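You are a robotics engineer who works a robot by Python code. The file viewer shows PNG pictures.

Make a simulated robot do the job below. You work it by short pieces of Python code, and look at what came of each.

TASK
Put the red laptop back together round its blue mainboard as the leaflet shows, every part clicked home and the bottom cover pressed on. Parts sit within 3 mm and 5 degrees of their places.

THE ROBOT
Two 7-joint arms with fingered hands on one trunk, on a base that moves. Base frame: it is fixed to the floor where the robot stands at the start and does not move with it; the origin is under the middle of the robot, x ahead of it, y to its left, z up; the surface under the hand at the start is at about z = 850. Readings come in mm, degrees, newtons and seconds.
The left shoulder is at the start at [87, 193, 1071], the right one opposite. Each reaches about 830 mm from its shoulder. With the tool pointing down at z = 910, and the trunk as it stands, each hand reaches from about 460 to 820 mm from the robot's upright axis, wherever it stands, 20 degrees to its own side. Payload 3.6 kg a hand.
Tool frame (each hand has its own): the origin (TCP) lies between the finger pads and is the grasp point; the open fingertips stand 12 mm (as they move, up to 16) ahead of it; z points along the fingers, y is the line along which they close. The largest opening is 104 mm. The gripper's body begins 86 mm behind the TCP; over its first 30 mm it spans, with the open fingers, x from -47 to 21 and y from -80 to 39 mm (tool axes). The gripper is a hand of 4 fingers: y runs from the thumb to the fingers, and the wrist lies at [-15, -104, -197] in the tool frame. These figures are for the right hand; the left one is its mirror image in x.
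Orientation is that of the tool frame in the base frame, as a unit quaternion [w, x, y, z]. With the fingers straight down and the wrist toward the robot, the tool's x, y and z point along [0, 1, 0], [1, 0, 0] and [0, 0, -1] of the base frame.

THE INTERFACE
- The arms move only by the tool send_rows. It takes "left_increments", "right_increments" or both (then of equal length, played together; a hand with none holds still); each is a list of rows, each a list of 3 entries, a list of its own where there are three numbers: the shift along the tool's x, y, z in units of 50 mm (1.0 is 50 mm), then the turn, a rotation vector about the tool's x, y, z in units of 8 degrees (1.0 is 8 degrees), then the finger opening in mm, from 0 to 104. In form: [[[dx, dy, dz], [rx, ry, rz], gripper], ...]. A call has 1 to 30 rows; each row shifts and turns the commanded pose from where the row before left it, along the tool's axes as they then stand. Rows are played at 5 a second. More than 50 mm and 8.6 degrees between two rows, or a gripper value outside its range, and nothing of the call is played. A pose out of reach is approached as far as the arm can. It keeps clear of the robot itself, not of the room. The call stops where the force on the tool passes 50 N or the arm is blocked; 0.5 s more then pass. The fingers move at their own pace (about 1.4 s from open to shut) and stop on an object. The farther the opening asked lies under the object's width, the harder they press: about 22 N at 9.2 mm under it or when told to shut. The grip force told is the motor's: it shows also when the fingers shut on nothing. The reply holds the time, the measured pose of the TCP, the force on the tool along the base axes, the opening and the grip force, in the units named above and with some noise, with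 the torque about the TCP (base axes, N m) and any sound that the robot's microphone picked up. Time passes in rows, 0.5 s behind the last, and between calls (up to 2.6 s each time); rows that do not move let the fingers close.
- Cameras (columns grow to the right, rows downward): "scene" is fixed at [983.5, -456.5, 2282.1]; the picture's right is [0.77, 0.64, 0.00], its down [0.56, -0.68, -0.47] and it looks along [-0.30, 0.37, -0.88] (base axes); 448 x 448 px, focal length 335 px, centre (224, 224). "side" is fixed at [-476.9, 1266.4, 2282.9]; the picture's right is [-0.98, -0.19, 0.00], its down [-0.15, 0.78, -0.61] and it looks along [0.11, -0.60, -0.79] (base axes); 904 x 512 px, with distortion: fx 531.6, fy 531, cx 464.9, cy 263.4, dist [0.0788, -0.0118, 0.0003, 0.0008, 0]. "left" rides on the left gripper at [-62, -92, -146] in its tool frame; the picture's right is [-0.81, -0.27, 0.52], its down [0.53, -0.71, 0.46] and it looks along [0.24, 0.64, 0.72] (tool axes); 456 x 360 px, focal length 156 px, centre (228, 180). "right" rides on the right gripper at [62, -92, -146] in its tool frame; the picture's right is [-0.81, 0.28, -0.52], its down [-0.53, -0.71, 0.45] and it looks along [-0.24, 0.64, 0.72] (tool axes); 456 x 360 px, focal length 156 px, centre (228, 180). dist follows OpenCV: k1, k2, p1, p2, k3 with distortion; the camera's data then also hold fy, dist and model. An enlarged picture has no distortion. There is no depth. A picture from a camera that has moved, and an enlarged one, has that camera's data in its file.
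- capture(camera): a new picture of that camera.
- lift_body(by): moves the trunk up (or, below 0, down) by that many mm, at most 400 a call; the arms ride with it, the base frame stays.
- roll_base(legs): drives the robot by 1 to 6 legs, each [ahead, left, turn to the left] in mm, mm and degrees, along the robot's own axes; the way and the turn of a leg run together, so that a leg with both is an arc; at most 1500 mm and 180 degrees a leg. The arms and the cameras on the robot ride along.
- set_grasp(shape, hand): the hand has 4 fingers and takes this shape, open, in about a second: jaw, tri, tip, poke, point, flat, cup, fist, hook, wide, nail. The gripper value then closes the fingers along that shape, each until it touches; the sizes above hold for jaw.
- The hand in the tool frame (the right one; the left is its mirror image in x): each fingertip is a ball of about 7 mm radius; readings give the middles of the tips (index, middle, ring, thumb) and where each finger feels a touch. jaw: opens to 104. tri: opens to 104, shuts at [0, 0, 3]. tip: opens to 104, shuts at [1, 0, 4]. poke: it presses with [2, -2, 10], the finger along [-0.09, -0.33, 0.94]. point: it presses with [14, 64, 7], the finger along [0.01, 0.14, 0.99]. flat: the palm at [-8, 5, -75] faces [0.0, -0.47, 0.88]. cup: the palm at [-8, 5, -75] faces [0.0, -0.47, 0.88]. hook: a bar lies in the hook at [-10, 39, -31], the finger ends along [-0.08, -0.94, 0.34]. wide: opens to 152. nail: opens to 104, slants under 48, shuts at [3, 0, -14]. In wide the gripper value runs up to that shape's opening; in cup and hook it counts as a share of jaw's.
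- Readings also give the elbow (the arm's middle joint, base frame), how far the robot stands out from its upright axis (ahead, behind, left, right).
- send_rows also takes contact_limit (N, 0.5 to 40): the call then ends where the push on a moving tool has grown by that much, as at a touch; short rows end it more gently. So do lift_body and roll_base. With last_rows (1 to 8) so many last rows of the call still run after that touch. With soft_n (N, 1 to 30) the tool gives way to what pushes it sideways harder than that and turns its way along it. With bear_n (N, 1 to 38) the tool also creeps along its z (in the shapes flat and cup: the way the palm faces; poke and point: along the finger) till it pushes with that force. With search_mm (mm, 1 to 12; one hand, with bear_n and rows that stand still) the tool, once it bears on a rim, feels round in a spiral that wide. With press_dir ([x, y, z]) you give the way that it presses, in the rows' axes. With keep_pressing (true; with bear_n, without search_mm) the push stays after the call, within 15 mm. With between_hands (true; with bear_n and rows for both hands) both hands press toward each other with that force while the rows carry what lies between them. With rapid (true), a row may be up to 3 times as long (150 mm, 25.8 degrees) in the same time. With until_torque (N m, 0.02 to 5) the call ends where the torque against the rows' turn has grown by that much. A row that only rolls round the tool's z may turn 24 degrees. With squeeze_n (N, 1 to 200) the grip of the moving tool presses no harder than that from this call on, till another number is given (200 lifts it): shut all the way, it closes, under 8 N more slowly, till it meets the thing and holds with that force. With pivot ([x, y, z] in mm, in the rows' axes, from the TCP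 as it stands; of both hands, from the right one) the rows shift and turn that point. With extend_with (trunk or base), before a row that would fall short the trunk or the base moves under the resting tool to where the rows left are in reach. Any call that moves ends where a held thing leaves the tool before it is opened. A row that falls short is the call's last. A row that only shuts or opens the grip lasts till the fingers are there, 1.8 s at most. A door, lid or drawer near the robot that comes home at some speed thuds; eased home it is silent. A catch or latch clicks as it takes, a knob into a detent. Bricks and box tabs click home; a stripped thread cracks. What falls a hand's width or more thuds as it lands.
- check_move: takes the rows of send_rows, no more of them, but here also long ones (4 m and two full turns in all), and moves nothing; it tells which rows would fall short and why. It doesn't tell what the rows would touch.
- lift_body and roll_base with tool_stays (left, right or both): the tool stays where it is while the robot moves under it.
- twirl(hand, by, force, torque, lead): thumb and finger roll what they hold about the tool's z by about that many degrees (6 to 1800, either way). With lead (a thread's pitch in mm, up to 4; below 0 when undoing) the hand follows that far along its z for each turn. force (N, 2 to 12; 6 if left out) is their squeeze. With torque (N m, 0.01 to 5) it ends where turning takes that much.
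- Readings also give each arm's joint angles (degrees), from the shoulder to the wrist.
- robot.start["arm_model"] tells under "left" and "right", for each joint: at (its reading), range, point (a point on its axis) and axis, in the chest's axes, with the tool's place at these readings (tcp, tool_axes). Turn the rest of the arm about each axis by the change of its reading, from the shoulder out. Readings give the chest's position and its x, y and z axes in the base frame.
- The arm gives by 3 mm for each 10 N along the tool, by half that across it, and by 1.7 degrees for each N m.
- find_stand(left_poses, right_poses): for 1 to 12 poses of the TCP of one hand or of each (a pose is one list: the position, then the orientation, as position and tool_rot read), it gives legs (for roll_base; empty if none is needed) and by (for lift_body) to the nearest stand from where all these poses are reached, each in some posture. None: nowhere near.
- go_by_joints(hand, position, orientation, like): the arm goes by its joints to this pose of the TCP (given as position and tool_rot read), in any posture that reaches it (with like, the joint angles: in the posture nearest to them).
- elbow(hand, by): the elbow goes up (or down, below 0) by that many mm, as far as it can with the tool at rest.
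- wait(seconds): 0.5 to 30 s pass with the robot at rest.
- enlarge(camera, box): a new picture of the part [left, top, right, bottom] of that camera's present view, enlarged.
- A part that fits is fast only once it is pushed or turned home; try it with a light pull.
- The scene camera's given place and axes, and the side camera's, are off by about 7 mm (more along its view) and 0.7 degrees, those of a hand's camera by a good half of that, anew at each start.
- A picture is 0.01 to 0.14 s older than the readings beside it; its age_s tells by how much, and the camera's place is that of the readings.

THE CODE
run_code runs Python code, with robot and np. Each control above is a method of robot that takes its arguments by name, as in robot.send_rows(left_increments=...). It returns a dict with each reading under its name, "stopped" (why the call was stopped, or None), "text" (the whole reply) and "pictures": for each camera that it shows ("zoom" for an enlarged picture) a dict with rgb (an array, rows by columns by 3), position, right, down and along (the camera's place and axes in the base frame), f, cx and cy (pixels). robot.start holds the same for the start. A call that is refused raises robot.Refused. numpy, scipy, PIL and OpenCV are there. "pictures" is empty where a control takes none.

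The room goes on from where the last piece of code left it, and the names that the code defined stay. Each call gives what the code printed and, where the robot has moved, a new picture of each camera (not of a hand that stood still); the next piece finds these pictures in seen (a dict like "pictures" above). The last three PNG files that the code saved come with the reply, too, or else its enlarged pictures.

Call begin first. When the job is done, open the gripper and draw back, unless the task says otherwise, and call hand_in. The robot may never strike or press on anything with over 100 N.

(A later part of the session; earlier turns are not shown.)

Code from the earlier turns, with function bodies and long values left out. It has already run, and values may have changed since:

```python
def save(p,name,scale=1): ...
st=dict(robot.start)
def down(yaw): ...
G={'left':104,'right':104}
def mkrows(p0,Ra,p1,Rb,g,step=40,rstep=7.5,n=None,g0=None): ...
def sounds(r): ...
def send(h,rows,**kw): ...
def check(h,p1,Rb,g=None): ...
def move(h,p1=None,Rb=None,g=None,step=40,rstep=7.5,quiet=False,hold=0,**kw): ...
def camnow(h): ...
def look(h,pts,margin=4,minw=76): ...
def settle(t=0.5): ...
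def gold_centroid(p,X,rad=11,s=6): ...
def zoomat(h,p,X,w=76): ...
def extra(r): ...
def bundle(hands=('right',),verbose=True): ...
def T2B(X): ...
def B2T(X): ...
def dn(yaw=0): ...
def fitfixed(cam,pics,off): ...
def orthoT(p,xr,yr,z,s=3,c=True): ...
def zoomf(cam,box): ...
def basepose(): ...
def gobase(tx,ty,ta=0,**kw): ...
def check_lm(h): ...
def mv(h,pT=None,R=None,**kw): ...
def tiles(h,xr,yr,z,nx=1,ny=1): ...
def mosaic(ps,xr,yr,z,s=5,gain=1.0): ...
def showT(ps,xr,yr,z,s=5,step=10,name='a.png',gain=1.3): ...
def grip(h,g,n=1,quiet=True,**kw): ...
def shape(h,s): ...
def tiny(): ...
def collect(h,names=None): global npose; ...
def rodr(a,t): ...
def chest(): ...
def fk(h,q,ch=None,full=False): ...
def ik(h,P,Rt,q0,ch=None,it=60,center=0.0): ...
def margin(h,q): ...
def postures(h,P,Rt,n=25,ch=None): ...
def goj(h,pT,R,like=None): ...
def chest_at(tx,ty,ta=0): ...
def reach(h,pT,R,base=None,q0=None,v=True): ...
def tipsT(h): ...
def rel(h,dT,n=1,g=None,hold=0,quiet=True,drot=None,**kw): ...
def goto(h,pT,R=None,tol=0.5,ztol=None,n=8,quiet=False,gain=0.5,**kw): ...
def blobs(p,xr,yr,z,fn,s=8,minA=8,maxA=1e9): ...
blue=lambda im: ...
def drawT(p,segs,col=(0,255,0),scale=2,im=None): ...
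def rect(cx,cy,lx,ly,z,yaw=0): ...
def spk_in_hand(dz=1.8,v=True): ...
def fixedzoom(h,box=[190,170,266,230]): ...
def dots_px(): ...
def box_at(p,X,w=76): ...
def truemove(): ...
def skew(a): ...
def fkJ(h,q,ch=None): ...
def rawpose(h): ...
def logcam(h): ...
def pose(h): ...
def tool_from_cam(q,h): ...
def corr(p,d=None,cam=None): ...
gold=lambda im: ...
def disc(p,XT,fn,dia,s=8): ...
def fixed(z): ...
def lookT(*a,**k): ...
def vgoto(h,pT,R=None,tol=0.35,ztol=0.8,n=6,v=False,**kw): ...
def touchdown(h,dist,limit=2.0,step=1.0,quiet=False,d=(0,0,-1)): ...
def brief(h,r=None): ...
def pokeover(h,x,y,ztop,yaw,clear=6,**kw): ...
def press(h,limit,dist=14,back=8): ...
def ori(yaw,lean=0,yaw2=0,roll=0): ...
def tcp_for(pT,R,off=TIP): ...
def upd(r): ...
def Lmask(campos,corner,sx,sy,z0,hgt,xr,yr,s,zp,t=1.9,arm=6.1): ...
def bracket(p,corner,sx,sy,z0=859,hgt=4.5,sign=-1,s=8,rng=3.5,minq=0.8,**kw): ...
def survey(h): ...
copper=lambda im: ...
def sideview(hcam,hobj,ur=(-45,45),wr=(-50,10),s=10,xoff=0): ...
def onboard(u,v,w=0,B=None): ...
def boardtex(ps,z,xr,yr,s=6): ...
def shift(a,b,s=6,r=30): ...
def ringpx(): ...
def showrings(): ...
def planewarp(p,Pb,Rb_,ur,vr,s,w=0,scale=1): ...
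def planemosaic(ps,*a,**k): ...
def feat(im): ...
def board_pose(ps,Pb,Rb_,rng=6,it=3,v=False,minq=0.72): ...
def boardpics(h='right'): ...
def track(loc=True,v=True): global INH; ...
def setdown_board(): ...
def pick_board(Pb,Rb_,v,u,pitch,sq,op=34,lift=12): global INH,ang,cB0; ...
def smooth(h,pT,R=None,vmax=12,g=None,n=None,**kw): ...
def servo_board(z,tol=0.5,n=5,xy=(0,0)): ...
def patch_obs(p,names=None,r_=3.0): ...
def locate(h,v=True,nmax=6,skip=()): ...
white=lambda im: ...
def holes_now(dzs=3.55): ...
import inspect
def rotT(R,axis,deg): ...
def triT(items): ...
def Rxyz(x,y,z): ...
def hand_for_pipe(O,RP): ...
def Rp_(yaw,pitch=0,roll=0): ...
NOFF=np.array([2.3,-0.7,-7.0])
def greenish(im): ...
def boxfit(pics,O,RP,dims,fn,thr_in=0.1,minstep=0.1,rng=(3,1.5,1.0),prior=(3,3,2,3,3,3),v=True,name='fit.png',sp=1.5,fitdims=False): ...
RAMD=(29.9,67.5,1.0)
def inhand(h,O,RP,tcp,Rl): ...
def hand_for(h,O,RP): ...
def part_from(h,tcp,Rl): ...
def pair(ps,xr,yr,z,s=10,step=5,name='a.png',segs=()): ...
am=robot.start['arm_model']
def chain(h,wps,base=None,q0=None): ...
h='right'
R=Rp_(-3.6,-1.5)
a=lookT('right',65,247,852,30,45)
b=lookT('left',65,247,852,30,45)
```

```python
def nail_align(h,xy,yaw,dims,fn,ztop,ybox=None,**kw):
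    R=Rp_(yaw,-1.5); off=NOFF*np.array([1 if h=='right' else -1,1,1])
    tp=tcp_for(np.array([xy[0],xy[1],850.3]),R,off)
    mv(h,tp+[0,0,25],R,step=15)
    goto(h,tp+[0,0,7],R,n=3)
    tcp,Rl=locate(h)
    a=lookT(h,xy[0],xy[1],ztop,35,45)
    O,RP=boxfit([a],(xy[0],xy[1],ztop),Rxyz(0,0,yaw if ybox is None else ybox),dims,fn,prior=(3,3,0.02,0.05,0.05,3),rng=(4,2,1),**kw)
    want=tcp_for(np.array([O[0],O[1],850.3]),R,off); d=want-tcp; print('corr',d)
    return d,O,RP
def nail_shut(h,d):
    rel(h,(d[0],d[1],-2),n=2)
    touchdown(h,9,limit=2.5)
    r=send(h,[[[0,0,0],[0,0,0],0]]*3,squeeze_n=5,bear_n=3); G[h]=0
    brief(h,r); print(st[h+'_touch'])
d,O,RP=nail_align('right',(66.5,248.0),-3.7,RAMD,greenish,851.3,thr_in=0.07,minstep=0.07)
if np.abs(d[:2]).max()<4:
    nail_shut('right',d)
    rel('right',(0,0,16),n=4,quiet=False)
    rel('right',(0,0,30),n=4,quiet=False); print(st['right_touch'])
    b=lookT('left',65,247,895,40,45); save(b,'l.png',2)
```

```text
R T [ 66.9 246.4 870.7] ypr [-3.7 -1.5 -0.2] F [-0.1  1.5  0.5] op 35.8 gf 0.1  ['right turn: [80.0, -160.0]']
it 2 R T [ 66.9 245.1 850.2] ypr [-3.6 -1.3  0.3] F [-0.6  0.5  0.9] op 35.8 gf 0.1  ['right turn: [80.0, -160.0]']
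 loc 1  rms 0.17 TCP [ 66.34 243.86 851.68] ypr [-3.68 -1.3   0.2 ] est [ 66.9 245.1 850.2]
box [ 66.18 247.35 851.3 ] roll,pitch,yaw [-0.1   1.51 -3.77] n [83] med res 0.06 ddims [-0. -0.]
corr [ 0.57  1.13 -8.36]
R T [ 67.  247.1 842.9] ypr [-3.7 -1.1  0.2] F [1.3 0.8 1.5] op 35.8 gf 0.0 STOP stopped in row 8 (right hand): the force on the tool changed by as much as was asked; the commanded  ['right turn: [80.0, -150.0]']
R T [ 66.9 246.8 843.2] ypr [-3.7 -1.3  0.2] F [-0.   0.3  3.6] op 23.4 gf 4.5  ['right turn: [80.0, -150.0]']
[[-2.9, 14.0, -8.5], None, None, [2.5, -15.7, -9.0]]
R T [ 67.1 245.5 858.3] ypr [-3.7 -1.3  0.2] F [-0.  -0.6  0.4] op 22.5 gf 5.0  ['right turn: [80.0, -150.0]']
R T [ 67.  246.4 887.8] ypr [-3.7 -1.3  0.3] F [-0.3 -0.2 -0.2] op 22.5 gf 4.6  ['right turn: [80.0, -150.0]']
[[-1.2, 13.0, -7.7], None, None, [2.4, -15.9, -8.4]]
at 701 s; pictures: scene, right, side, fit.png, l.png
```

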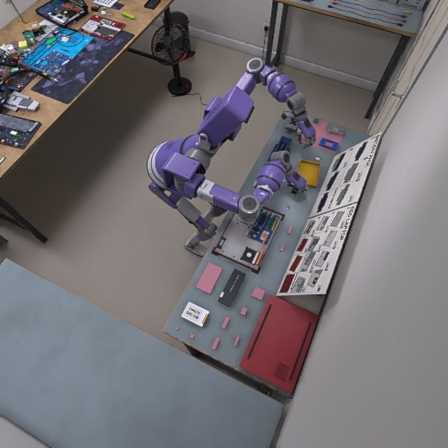

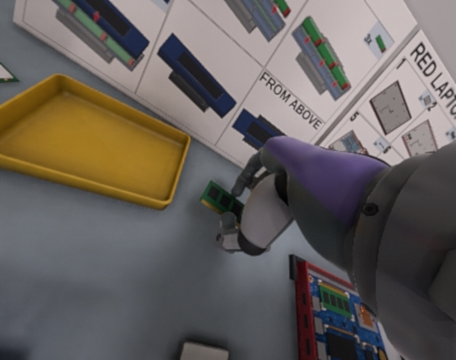

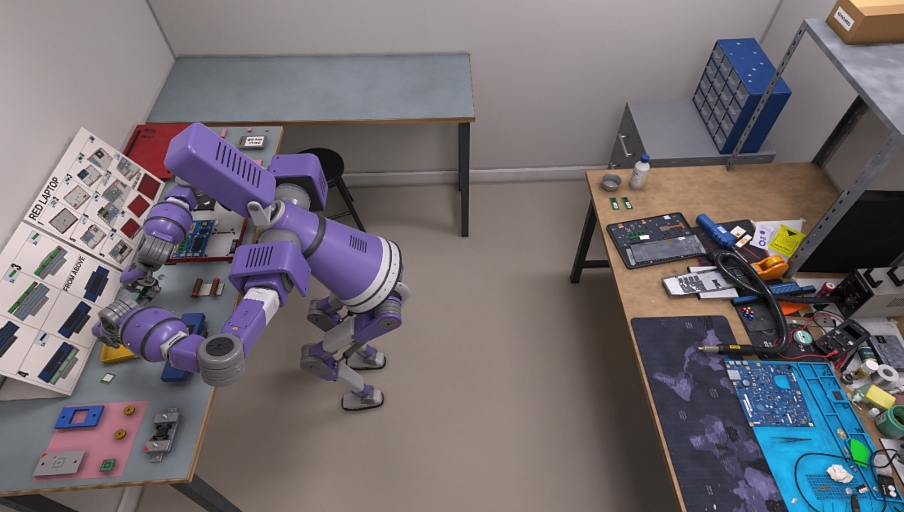

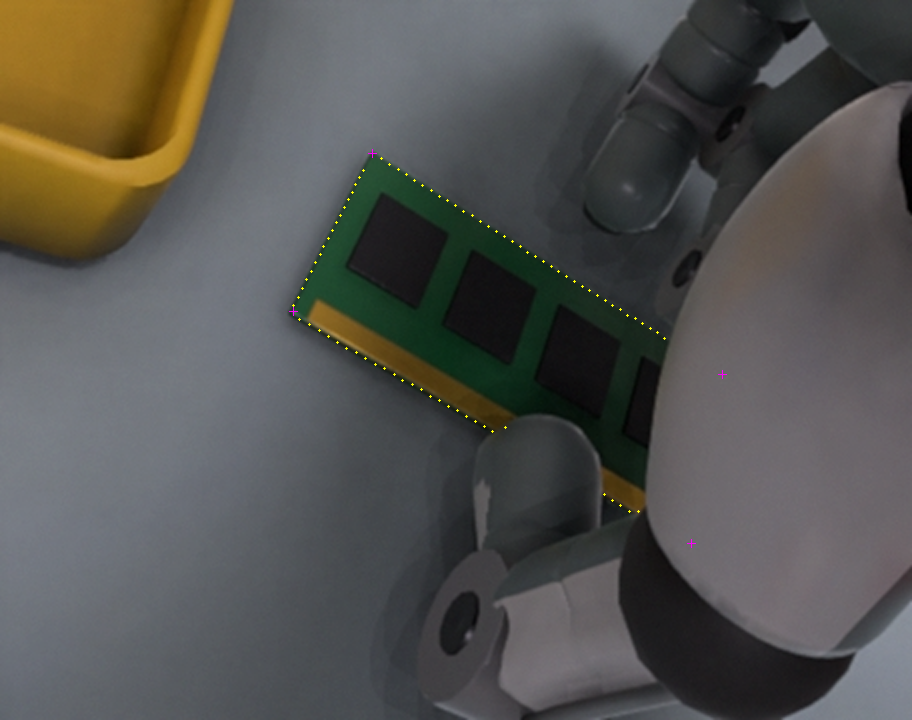

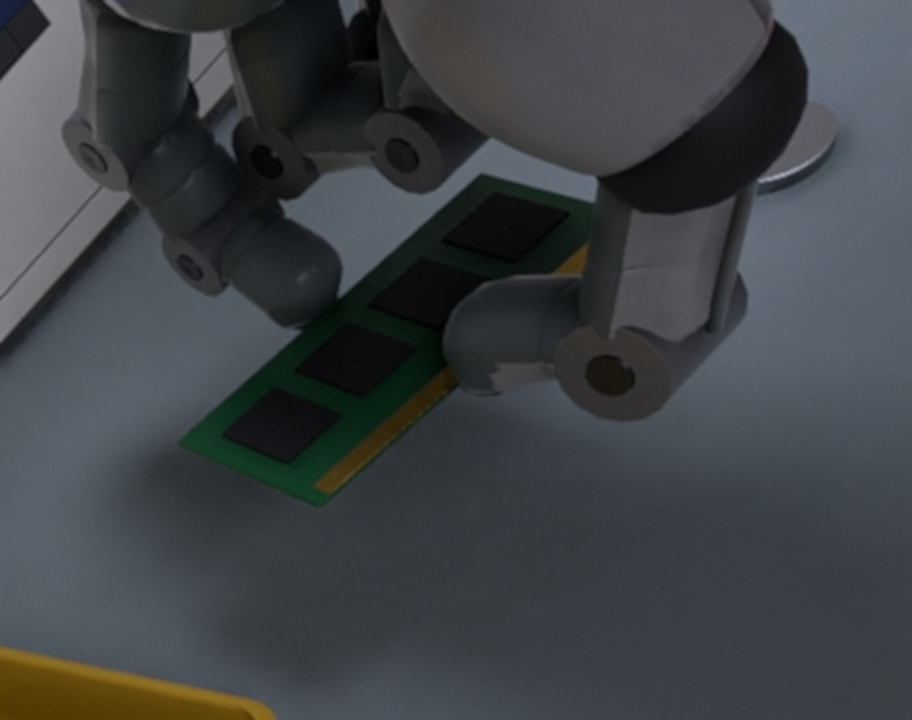

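```python
h='right'
rel(h,(0,0,30),n=4)
for pT,yw in (((0,150,920),45),((-22,80,920),90),((-22,30,920),135),((-22,32,920),179)):
    mv(h,pT,Rp_(yw,-1.5),step=12,rstep=4)
    print(st['right_joint angles'],st['right_touch'])
mv('left',(-30,230,955),dn(-25),step=25)
mv(h,(-22,32,882),Rp_(179,-1.5),step=6)
tcp,Rl=locate('right'); locate('left')
a=lookT('right',-22,30,890,30,45); b=lookT('left',-22,30,890,30,45)
O,RP=boxfit([a,b],(-21,30,890.3),np.eye(3),RAMD,greenish,thr_in=0.07,minstep=0.07,rng=(4,3,2,1))
```

```text
R T [ -0.4 149.9 921.6] ypr [44.9 -2.   0. ] F [ 0.  -0.3 -0.7] op 22.5 gf 5.0  ['right turn: [170.0, -200.0]']
[120.1, 39.8, -77.5, 124.2, 67.9, -69.8, 41.8] [[-1.2, 13.3, -8.3], None, None, [3.2, -16.5, -8.2]]
R T [-19.4  79.8 919.9] ypr [90.  -1.5  0. ] F [-0.2 -0.3  0.3] op 22.5 gf 5.2  ['right turn: [210.0, -160.0]']
[114.5, 50.1, -70.5, 112.9, 107.4, -69.6, -29.5] [[-1.0, 13.1, -7.5], None, None, [3.3, -15.7, -8.5]]
R T [-24.3  30.4 920.4] ypr [135.2  -1.4   0.4] F [-0.4 -0.6 -0.3] op 22.5 gf 5.1  ['right turn: [260.0, -110.0]']
[113.4, 42.0, -67.8, 94.5, 122.0, -99.5, -76.3] [[-1.1, 12.5, -7.1], None, None, [2.7, -17.2, -8.8]]
R T [-21.6  31.9 919.5] ypr [165.   -1.7  -0. ] F [ 0.6 -0.9  0.1] op 8.6 gf 0.0 STOP stopped in row 9 (right hand): the held thing left the tool; the commanded pose is now the measured  ['right turn: [290.0, -80.0]']
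Traceback (most recent call last):
  File "code116", line 5, in <module>
    print(st['right_joint angles'],st['right_touch'])
                                   ~~^^^^^^^^^^^^^^^
KeyError: 'right_touch'
at 713 s; pictures: scene, right, side
```

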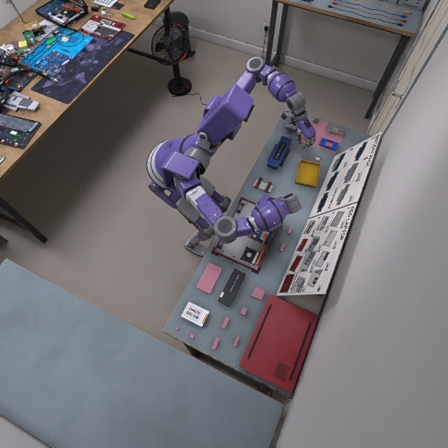

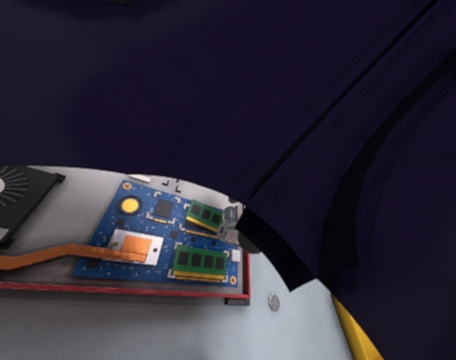

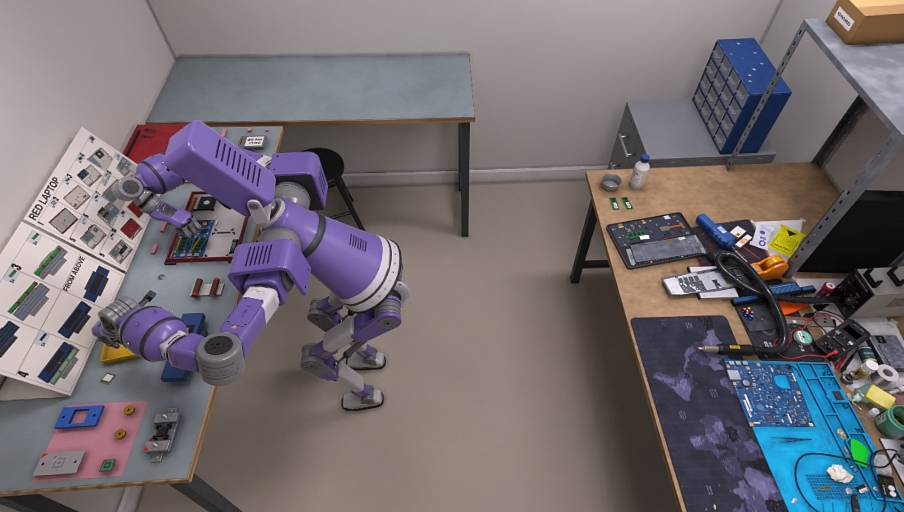

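```python
print(st['text'][:200], [l for l in st['text'].split('\n') if 'heard' in l])
h='right'
G[h]=36
mv(h,(-22,10,935),Rp_(90,0),step=15)
mv(h,(-10,-30,925),Rp_(0,0),step=15)
mv('left',(-30,230,955),dn(-25),step=25)
tcp,Rl=locate('right'); locate('left')
a=lookT('right',-22,30,868,40,50); b=lookT('left',-22,30,868,40,50)
pair([a,b],(-60,50),(-20,85),868,s=8,step=10)
save(a,'r.png',2); save(b,'l.png',2)
```

```text
time: 712.7
left_position: [568.9, 685.1, 973.8]
left_tool_rot: [-0.001, 0.748, 0.664, -0.002]
left_ft_force: [1.1, 0.2, 0.3]
left_moment: [-0.01, 0.03, -0.01]
left_opening: 15.0
left_finger_force: 0. []
R T [-22.    9.2 935.7] ypr [90.2 -0.2  0. ] F [ 0.5 -0.   0. ] op 35.3 gf 0.1  ['right turn: [200.0, -150.0]']
R T [-10.4 -29.8 925.5] ypr [-0.3 -0.4 -0.3] F [0.6 1.2 0.2] op 35.3 gf 0.1  ['right turn: [100.0, -230.0]']
L T [-30.7 229.3 952.7] ypr [-24.9   0.3   0.2] F [ 0.1 -0.7 -0.5] op 15.0 gf 0.0  ['left turn: [120.0, -40.0]']
 loc 5 drfr bafl banl rms 0.28 TCP [-10.08 -30.22 925.52] ypr [ 0.06 -0.42 -0.32] est [-10.3 -29.3 925.5]
 loc 0 drfl drnl S1 S2 drfr drnr rms 0.92 TCP [-31.13 228.74 951.65] ypr [-24.94   0.13   0.14] est [-30.7 229.3 952.7]
at 721 s; pictures: scene, right, left, side, a.png, r.png, l.png
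```

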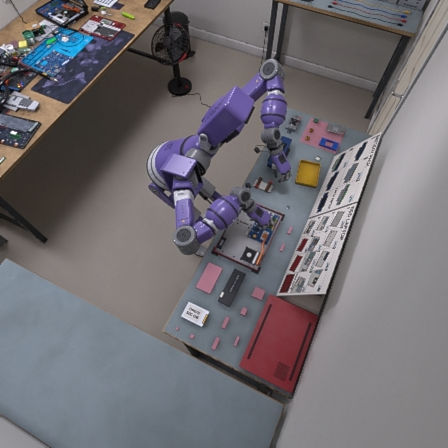

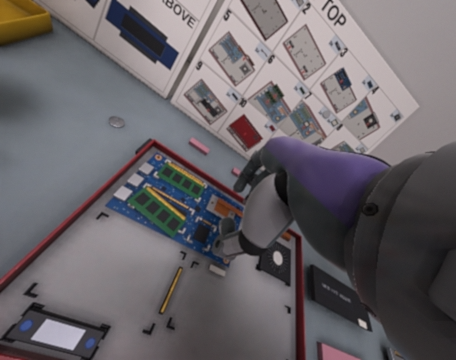

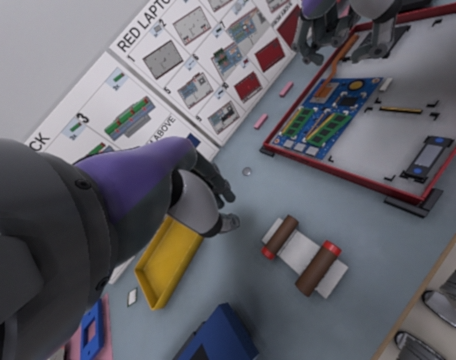

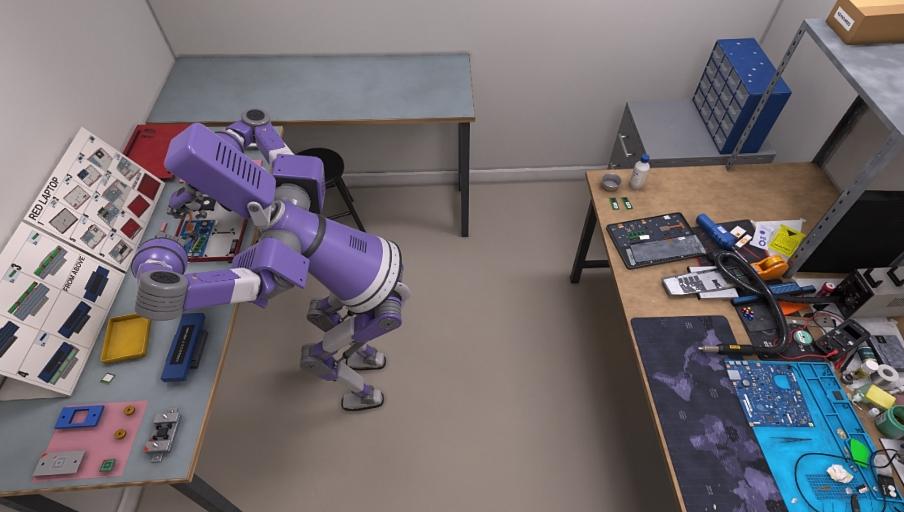

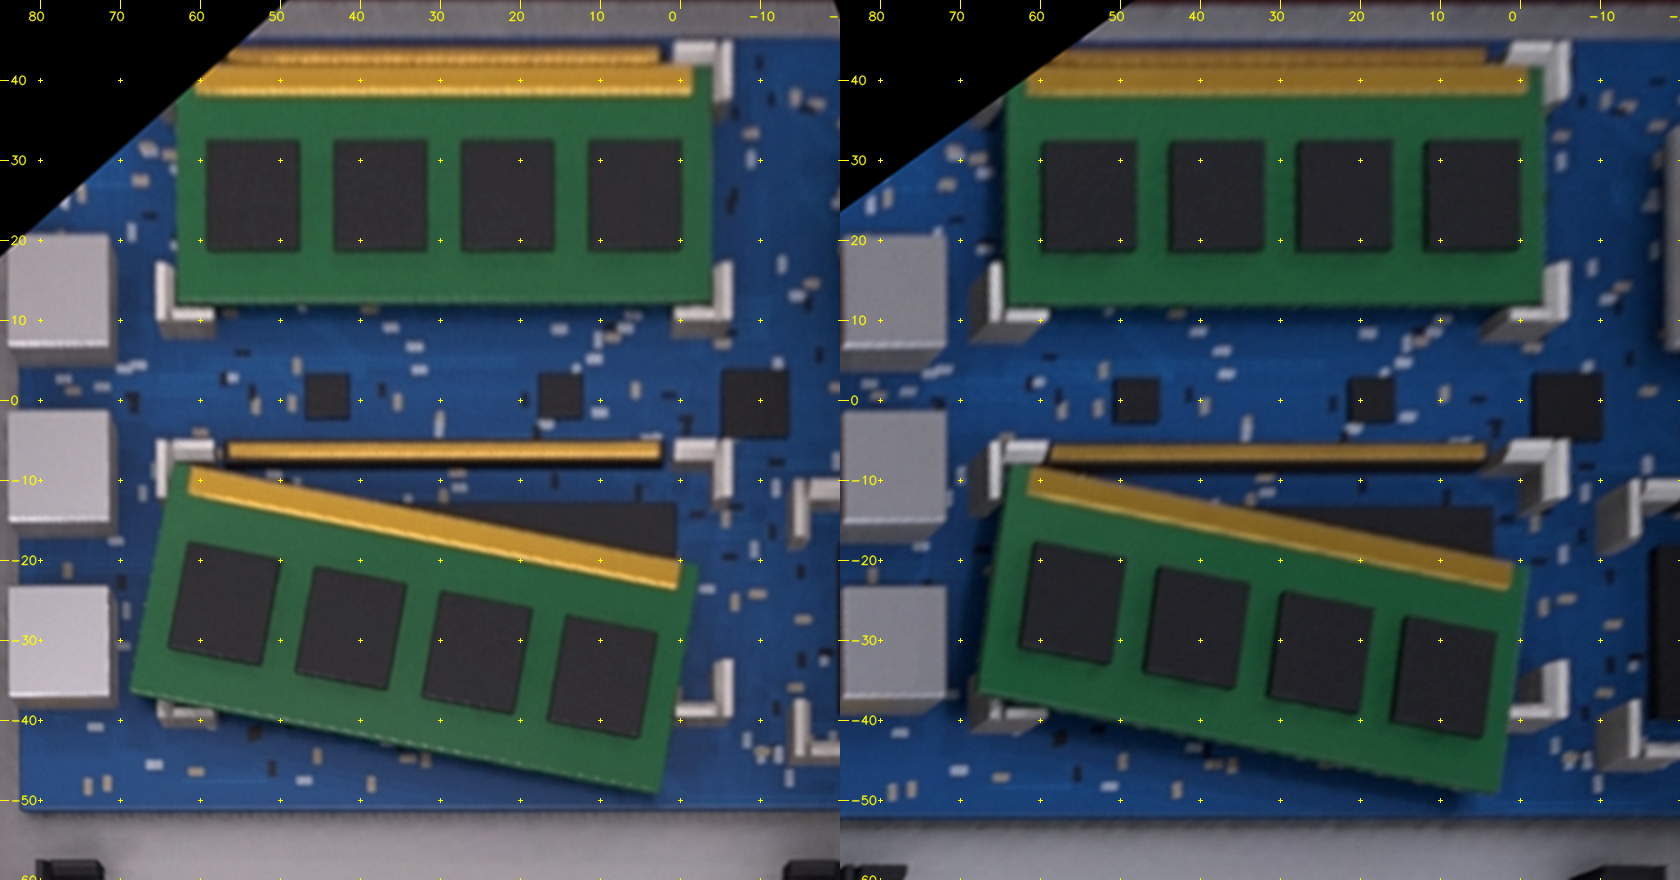

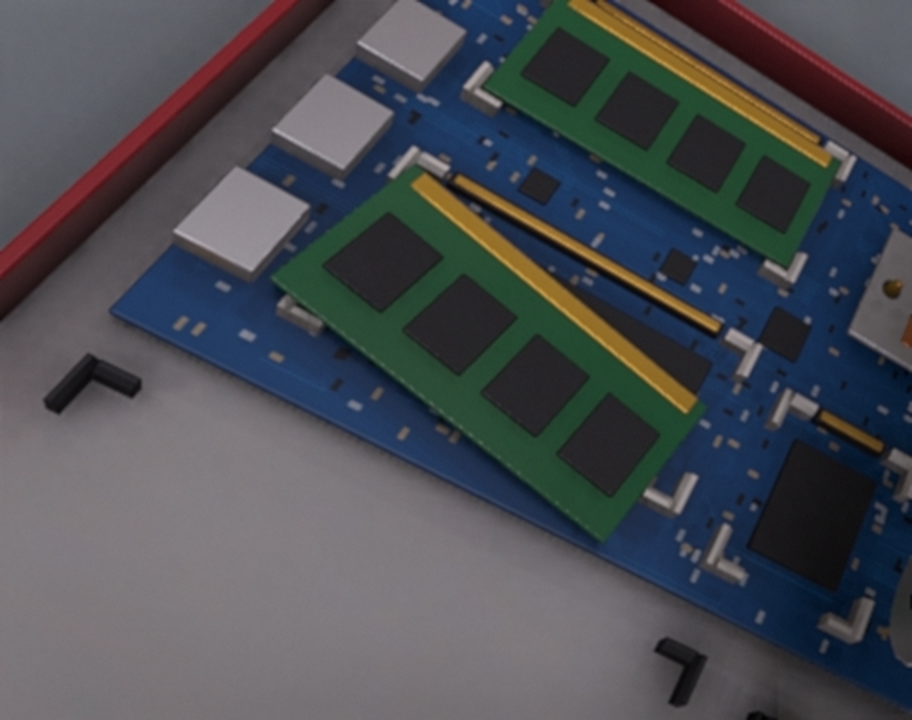

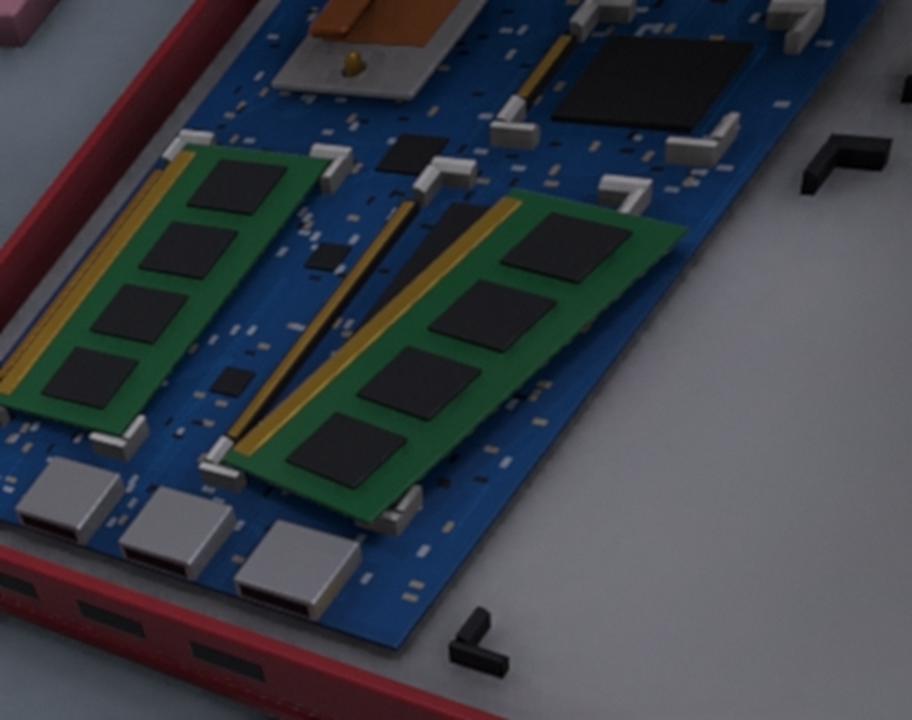

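```python
O,RP=boxfit([a,b],(-28.5,33,868),Rxyz(0,3,-11),RAMD,greenish,thr_in=0.07,minstep=0.07,rng=(2,1,1))
for sx,sy in ((1,1),(1,-1),(-1,-1),(-1,1),(1,0),(-1,0)):
    print(sx,sy,O+RP@np.array([sx*14.95,sy*33.75,0]))
```

```text
box [-28.32  32.9  867.79] roll,pitch,yaw [  1.45   2.65 -10.21] n [124, 121] med res 0.1 ddims [ 0. -0.]
1 1 [ -7.6   63.45 867.95]
1 -1 [-19.65  -2.94 866.24]
-1 -1 [-49.04   2.35 867.63]
-1 1 [-37.    68.75 869.34]
1 0 [-13.63  30.25 867.1 ]
-1 0 [-43.02  35.55 868.48]
at 721 s; pictures: fit.png
```

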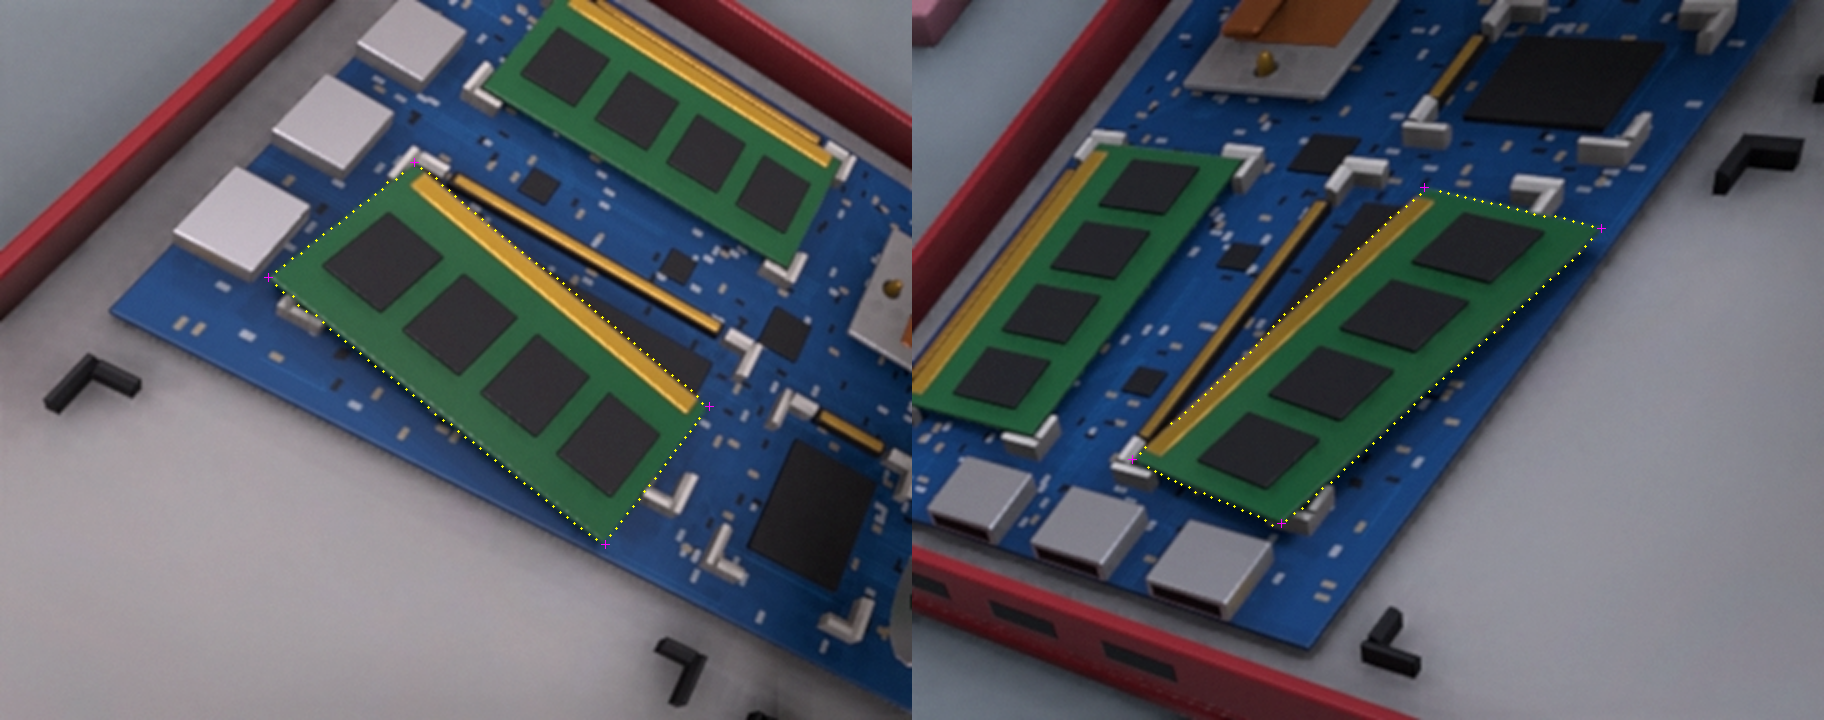

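```python
h='right'
G[h]=31; grip(h,31,2)
R=Rp_(-10.6,0.5,0.8)
tp=tcp_for(np.array([-28.3,32.9,866.7]),R,np.array([2.3,-0.9,-6.6])); print(tp)
mv(h,tp+[0,0,25],R,step=15)
mv(h,tp+[0,0,7],R,step=4)
vgoto(h,tp+[0,0,5],R,contact_limit=2)
touchdown(h,6,limit=1.5,step=0.7)
tcp,Rl=locate('right')
print(tipsT(h),st.get('right_touch'))
a=lookT('right',-25,32,868,35,40); b=lookT('left',-25,32,868,35,40)
save(a,'r.png',2); save(b,'l.png',2)
```

```text
[-27.88  30.58 860.06]
R T [-28.9  30.5 885.3] ypr [-10.3   0.6   0.7] F [ 0.5 -0.   0.6] op 31.0 gf 0.1  ['right turn: [110.0, -260.0]']
R T [-26.8  30.4 865.8] ypr [-10.7   0.7   0.6] F [ 0.3 -0.2  0.1] op 31.0 gf 0.1  ['right turn: [70.0, -260.0]']
 vgoto it 2 marks 7 TCP [-27.71  30.87 865.32] err [-0.17 -0.3  -0.26] rot [ 0.11 -0.2   0.02] F [0.8, 1.4, -0.9]
R T [-26.5  32.2 858.6] ypr [-10.8   0.6   0.7] F [-0.3  0.3  1.1] op 31.3 gf 0.0 STOP stopped in row 9 (right hand): the force on the tool changed by as much as was asked; the commanded  ['right turn: [70.0, -260.0]']
 loc 2 drfl drnl bafl banl banr rms 0.49 TCP [-27.52  30.96 859.98] ypr [-10.6    0.6    0.66] est [-26.5  32.2 858.6]
[[ -3.16  29.89 872.2 ]
 [-32.22  23.99 906.45]
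 [-37.83   7.96 914.16]
 [-48.62  37.51 873.86]] [[5.6, 20.7, -7.4], None, None, None]
at 728 s; pictures: scene, right, side, r.png, l.png
```

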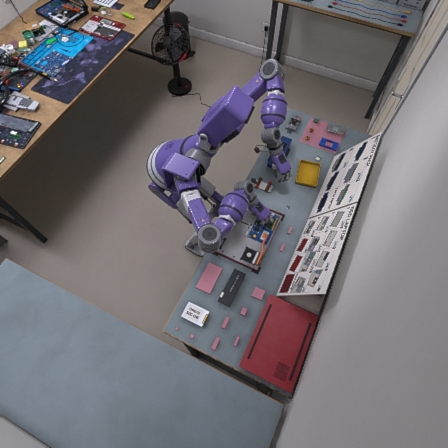

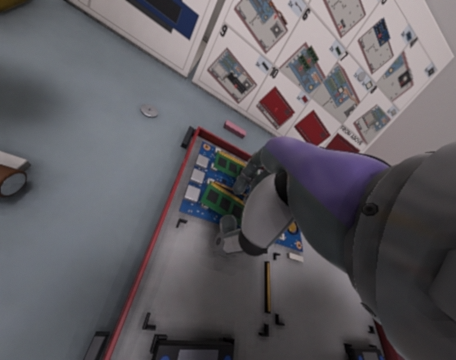

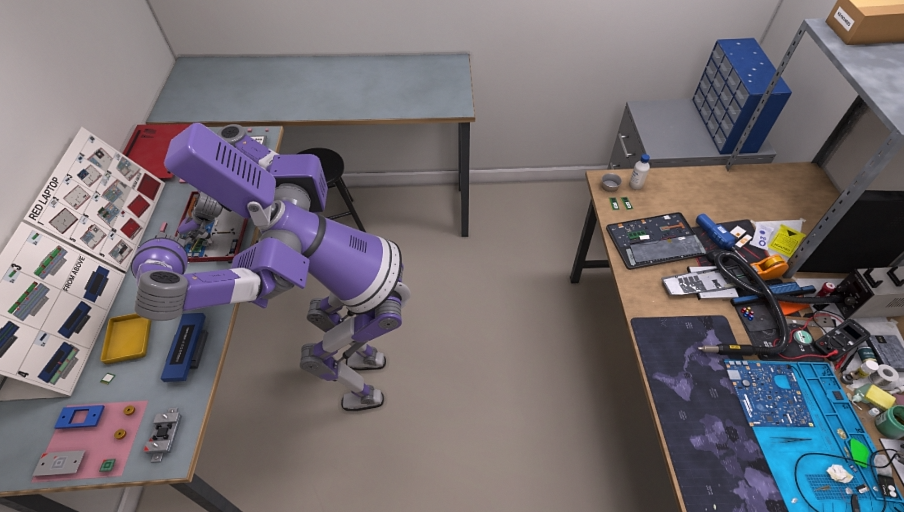

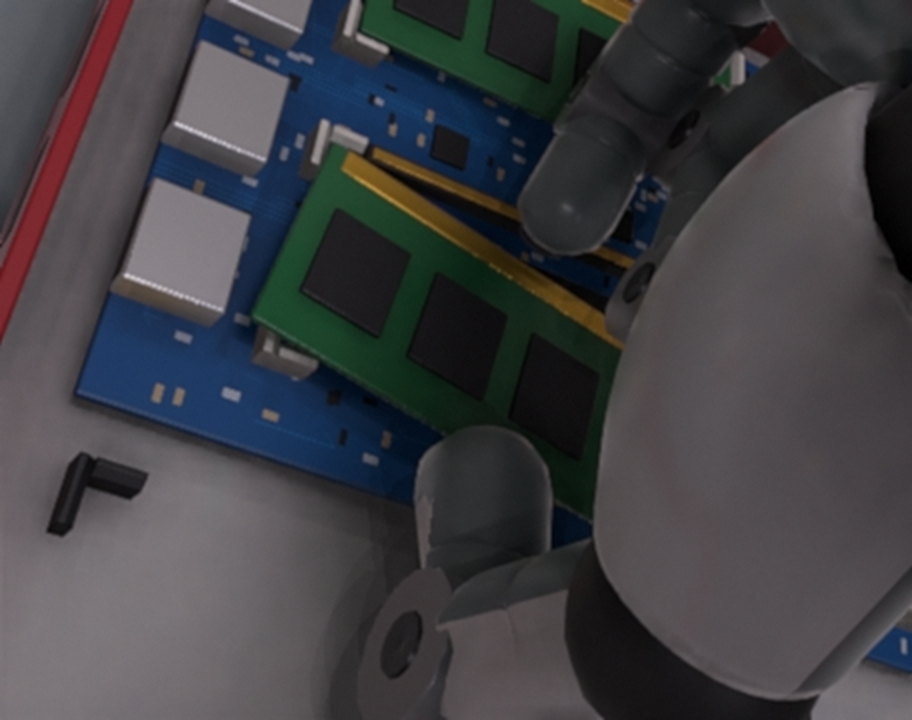

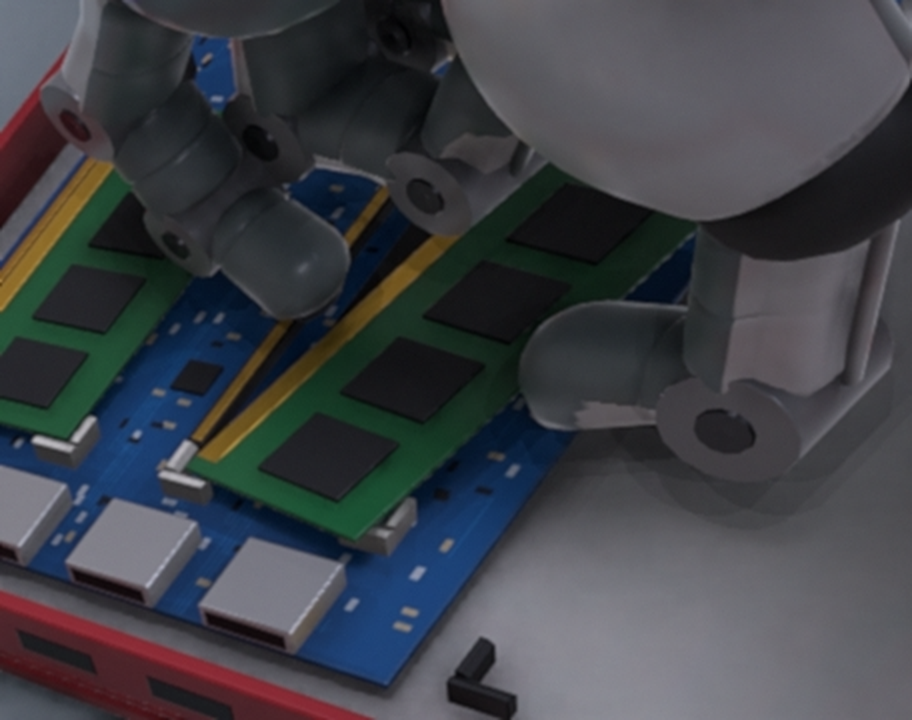

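```python
h='right'
rel(h,(-1.5,0,0),n=2)
r=send(h,[[[0,0,0],[0,0,0],0]]*3,squeeze_n=5,bear_n=1.5); G[h]=0
brief(h,r); print(st.get('right_touch'))
rel(h,(0,0,3.5),n=4,quiet=False); print(st.get('right_touch'))
tcp,Rl=locate('right')
a=lookT('right',-25,32,870,35,42); b=lookT('left',-25,32,870,35,42)
O,RP=boxfit([a,b],tcp+[-0.5,2.3,7.5],Rxyz(1,2,-10.6),RAMD,greenish,thr_in=0.07,minstep=0.07,rng=(3,2,1))
```

```text
R T [-29.1  32.6 859.5] ypr [-10.8   0.6   0.7] F [ 0.4 -0.6  0.9] op 23.9 gf 5.2  ['right turn: [70.0, -260.0]']
[[-1.0, 13.7, -8.3], None, None, [3.7, -15.5, -8.8]]
R T [-28.7  31.2 862.1] ypr [-10.8   0.6   0.7] F [ 0.7 -0.4 -0.3] op 23.3 gf 4.8  ['right turn: [70.0, -260.0]']
[[-0.9, 14.1, -8.5], None, None, [3.0, -16.5, -8.6]]
 loc 3 drfl drnl bafl banl banr rms 0.5 TCP [-28.63  30.65 862.92] ypr [-10.61   0.74   0.65] est [-28.7  31.2 862.1]
box [-29.55  32.98 869.94] roll,pitch,yaw [  5.55  -0.62 -12.03] n [72, 108] med res 0.33 ddims [-0.  0.]
at 732 s; pictures: scene, right, side, fit.png
```

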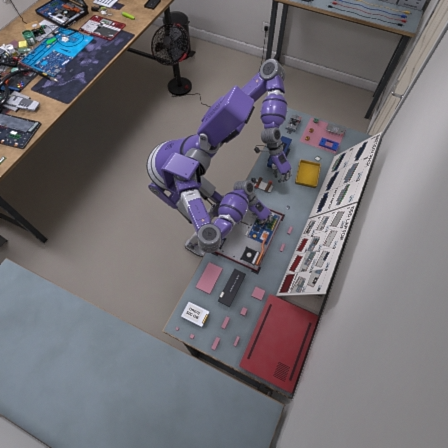

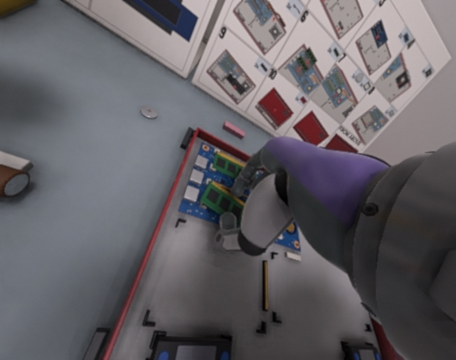

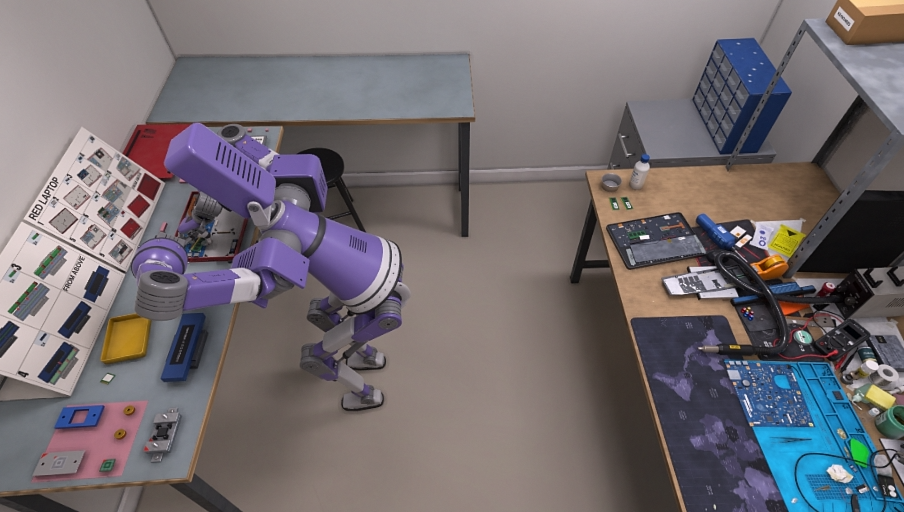

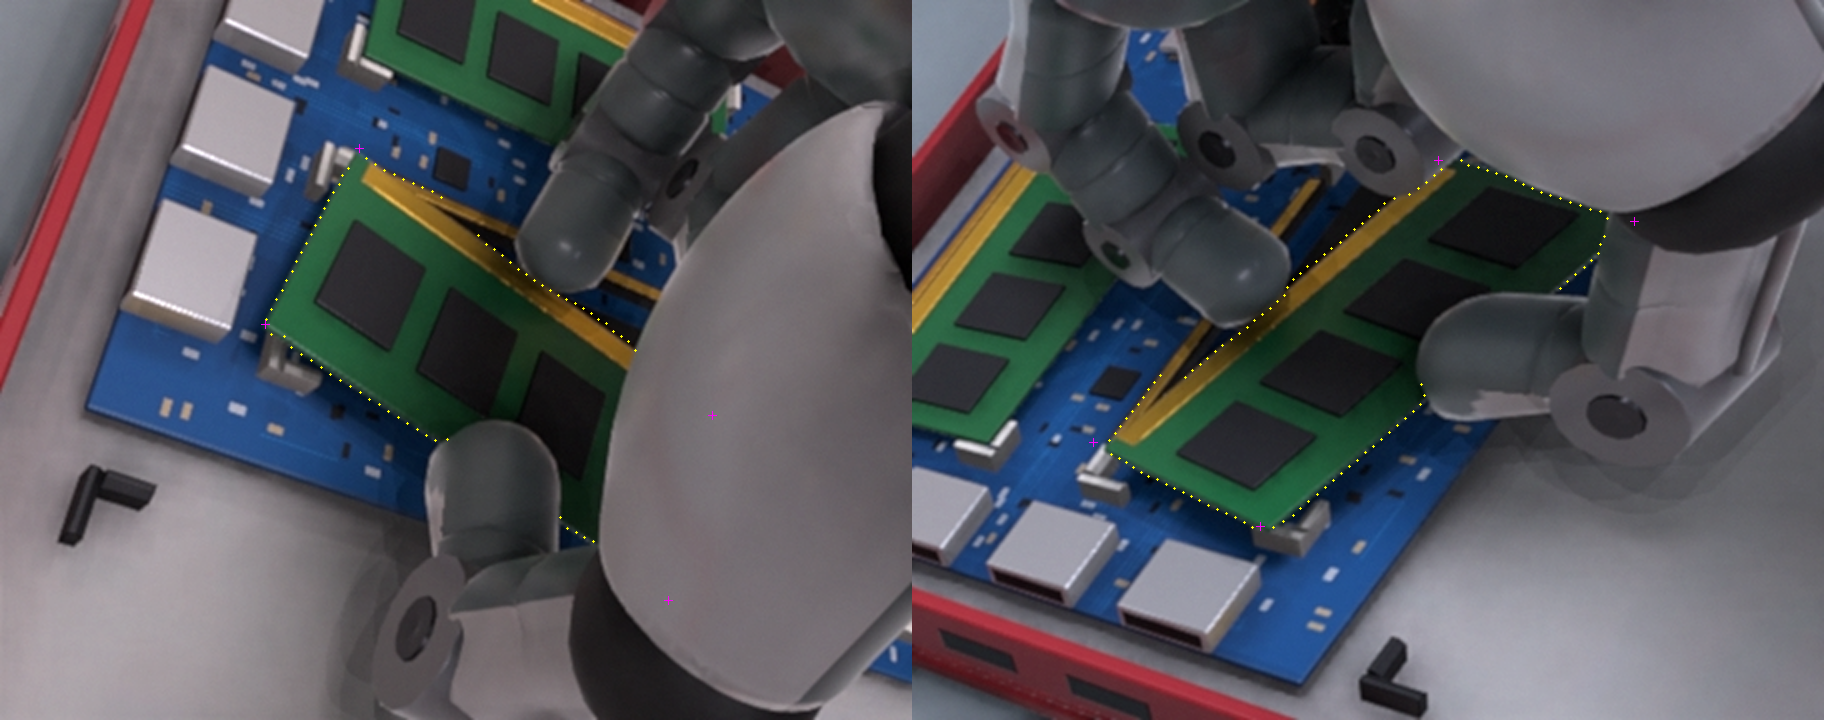

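```python
h='right'
rel(h,(0,0,2),n=3)
R=Rp_(0.6,0.5,0.0)
mv(h,(-21.1,27.2,864.5),R,step=1.5,rstep=1.5)
print(st.get('right_touch'))
mv('left',(60,160,936),dn(-65),step=15,rstep=5)
tcp,Rl=locate('right'); locate('left')
a=lookT('right',-22,30,870,35,42); b=lookT('left',-22,30,870,35,42)
O,RP=boxfit([a,b],tcp+[-0.9,2.3,7.5],Rxyz(1,1,0),RAMD,greenish,thr_in=0.07,minstep=0.07,rng=(1.5,1,0.7))
```

```text
R T [-21.1  27.8 864.3] ypr [0.5 0.6 0.4] F [ 0.2 -0.6  0.1] op 23.3 gf 4.4  ['right turn: [90.0, -250.0]']
[[-1.1, 13.6, -7.9], None, None, [3.0, -15.8, -8.1]]
L T [ 60.  159.6 936.9] ypr [-65.1   0.    0.1] F [-0.8 -0.7  0.2] op 15.0 gf 0.0  ['left turn: [20.0, -40.0]']
 loc 5 drfl drnl S1 rms 0.7 TCP [-21.75  26.94 864.75] ypr [0.43 0.61 0.38] est [-21.   27.7 863.8]
 loc 4 drfl S1 S2 rms 0.6 TCP [ 59.84 159.04 935.93] ypr [-65.21  -0.05   0.07] est [ 60.  159.6 936.9]
box [-23.38  29.12 872.53] roll,pitch,yaw [ 3.82 -0.17 -0.75] n [74, 104] med res 0.11 ddims [-0.2 -0. ]
at 737 s; pictures: scene, right, left, side, fit.png
```

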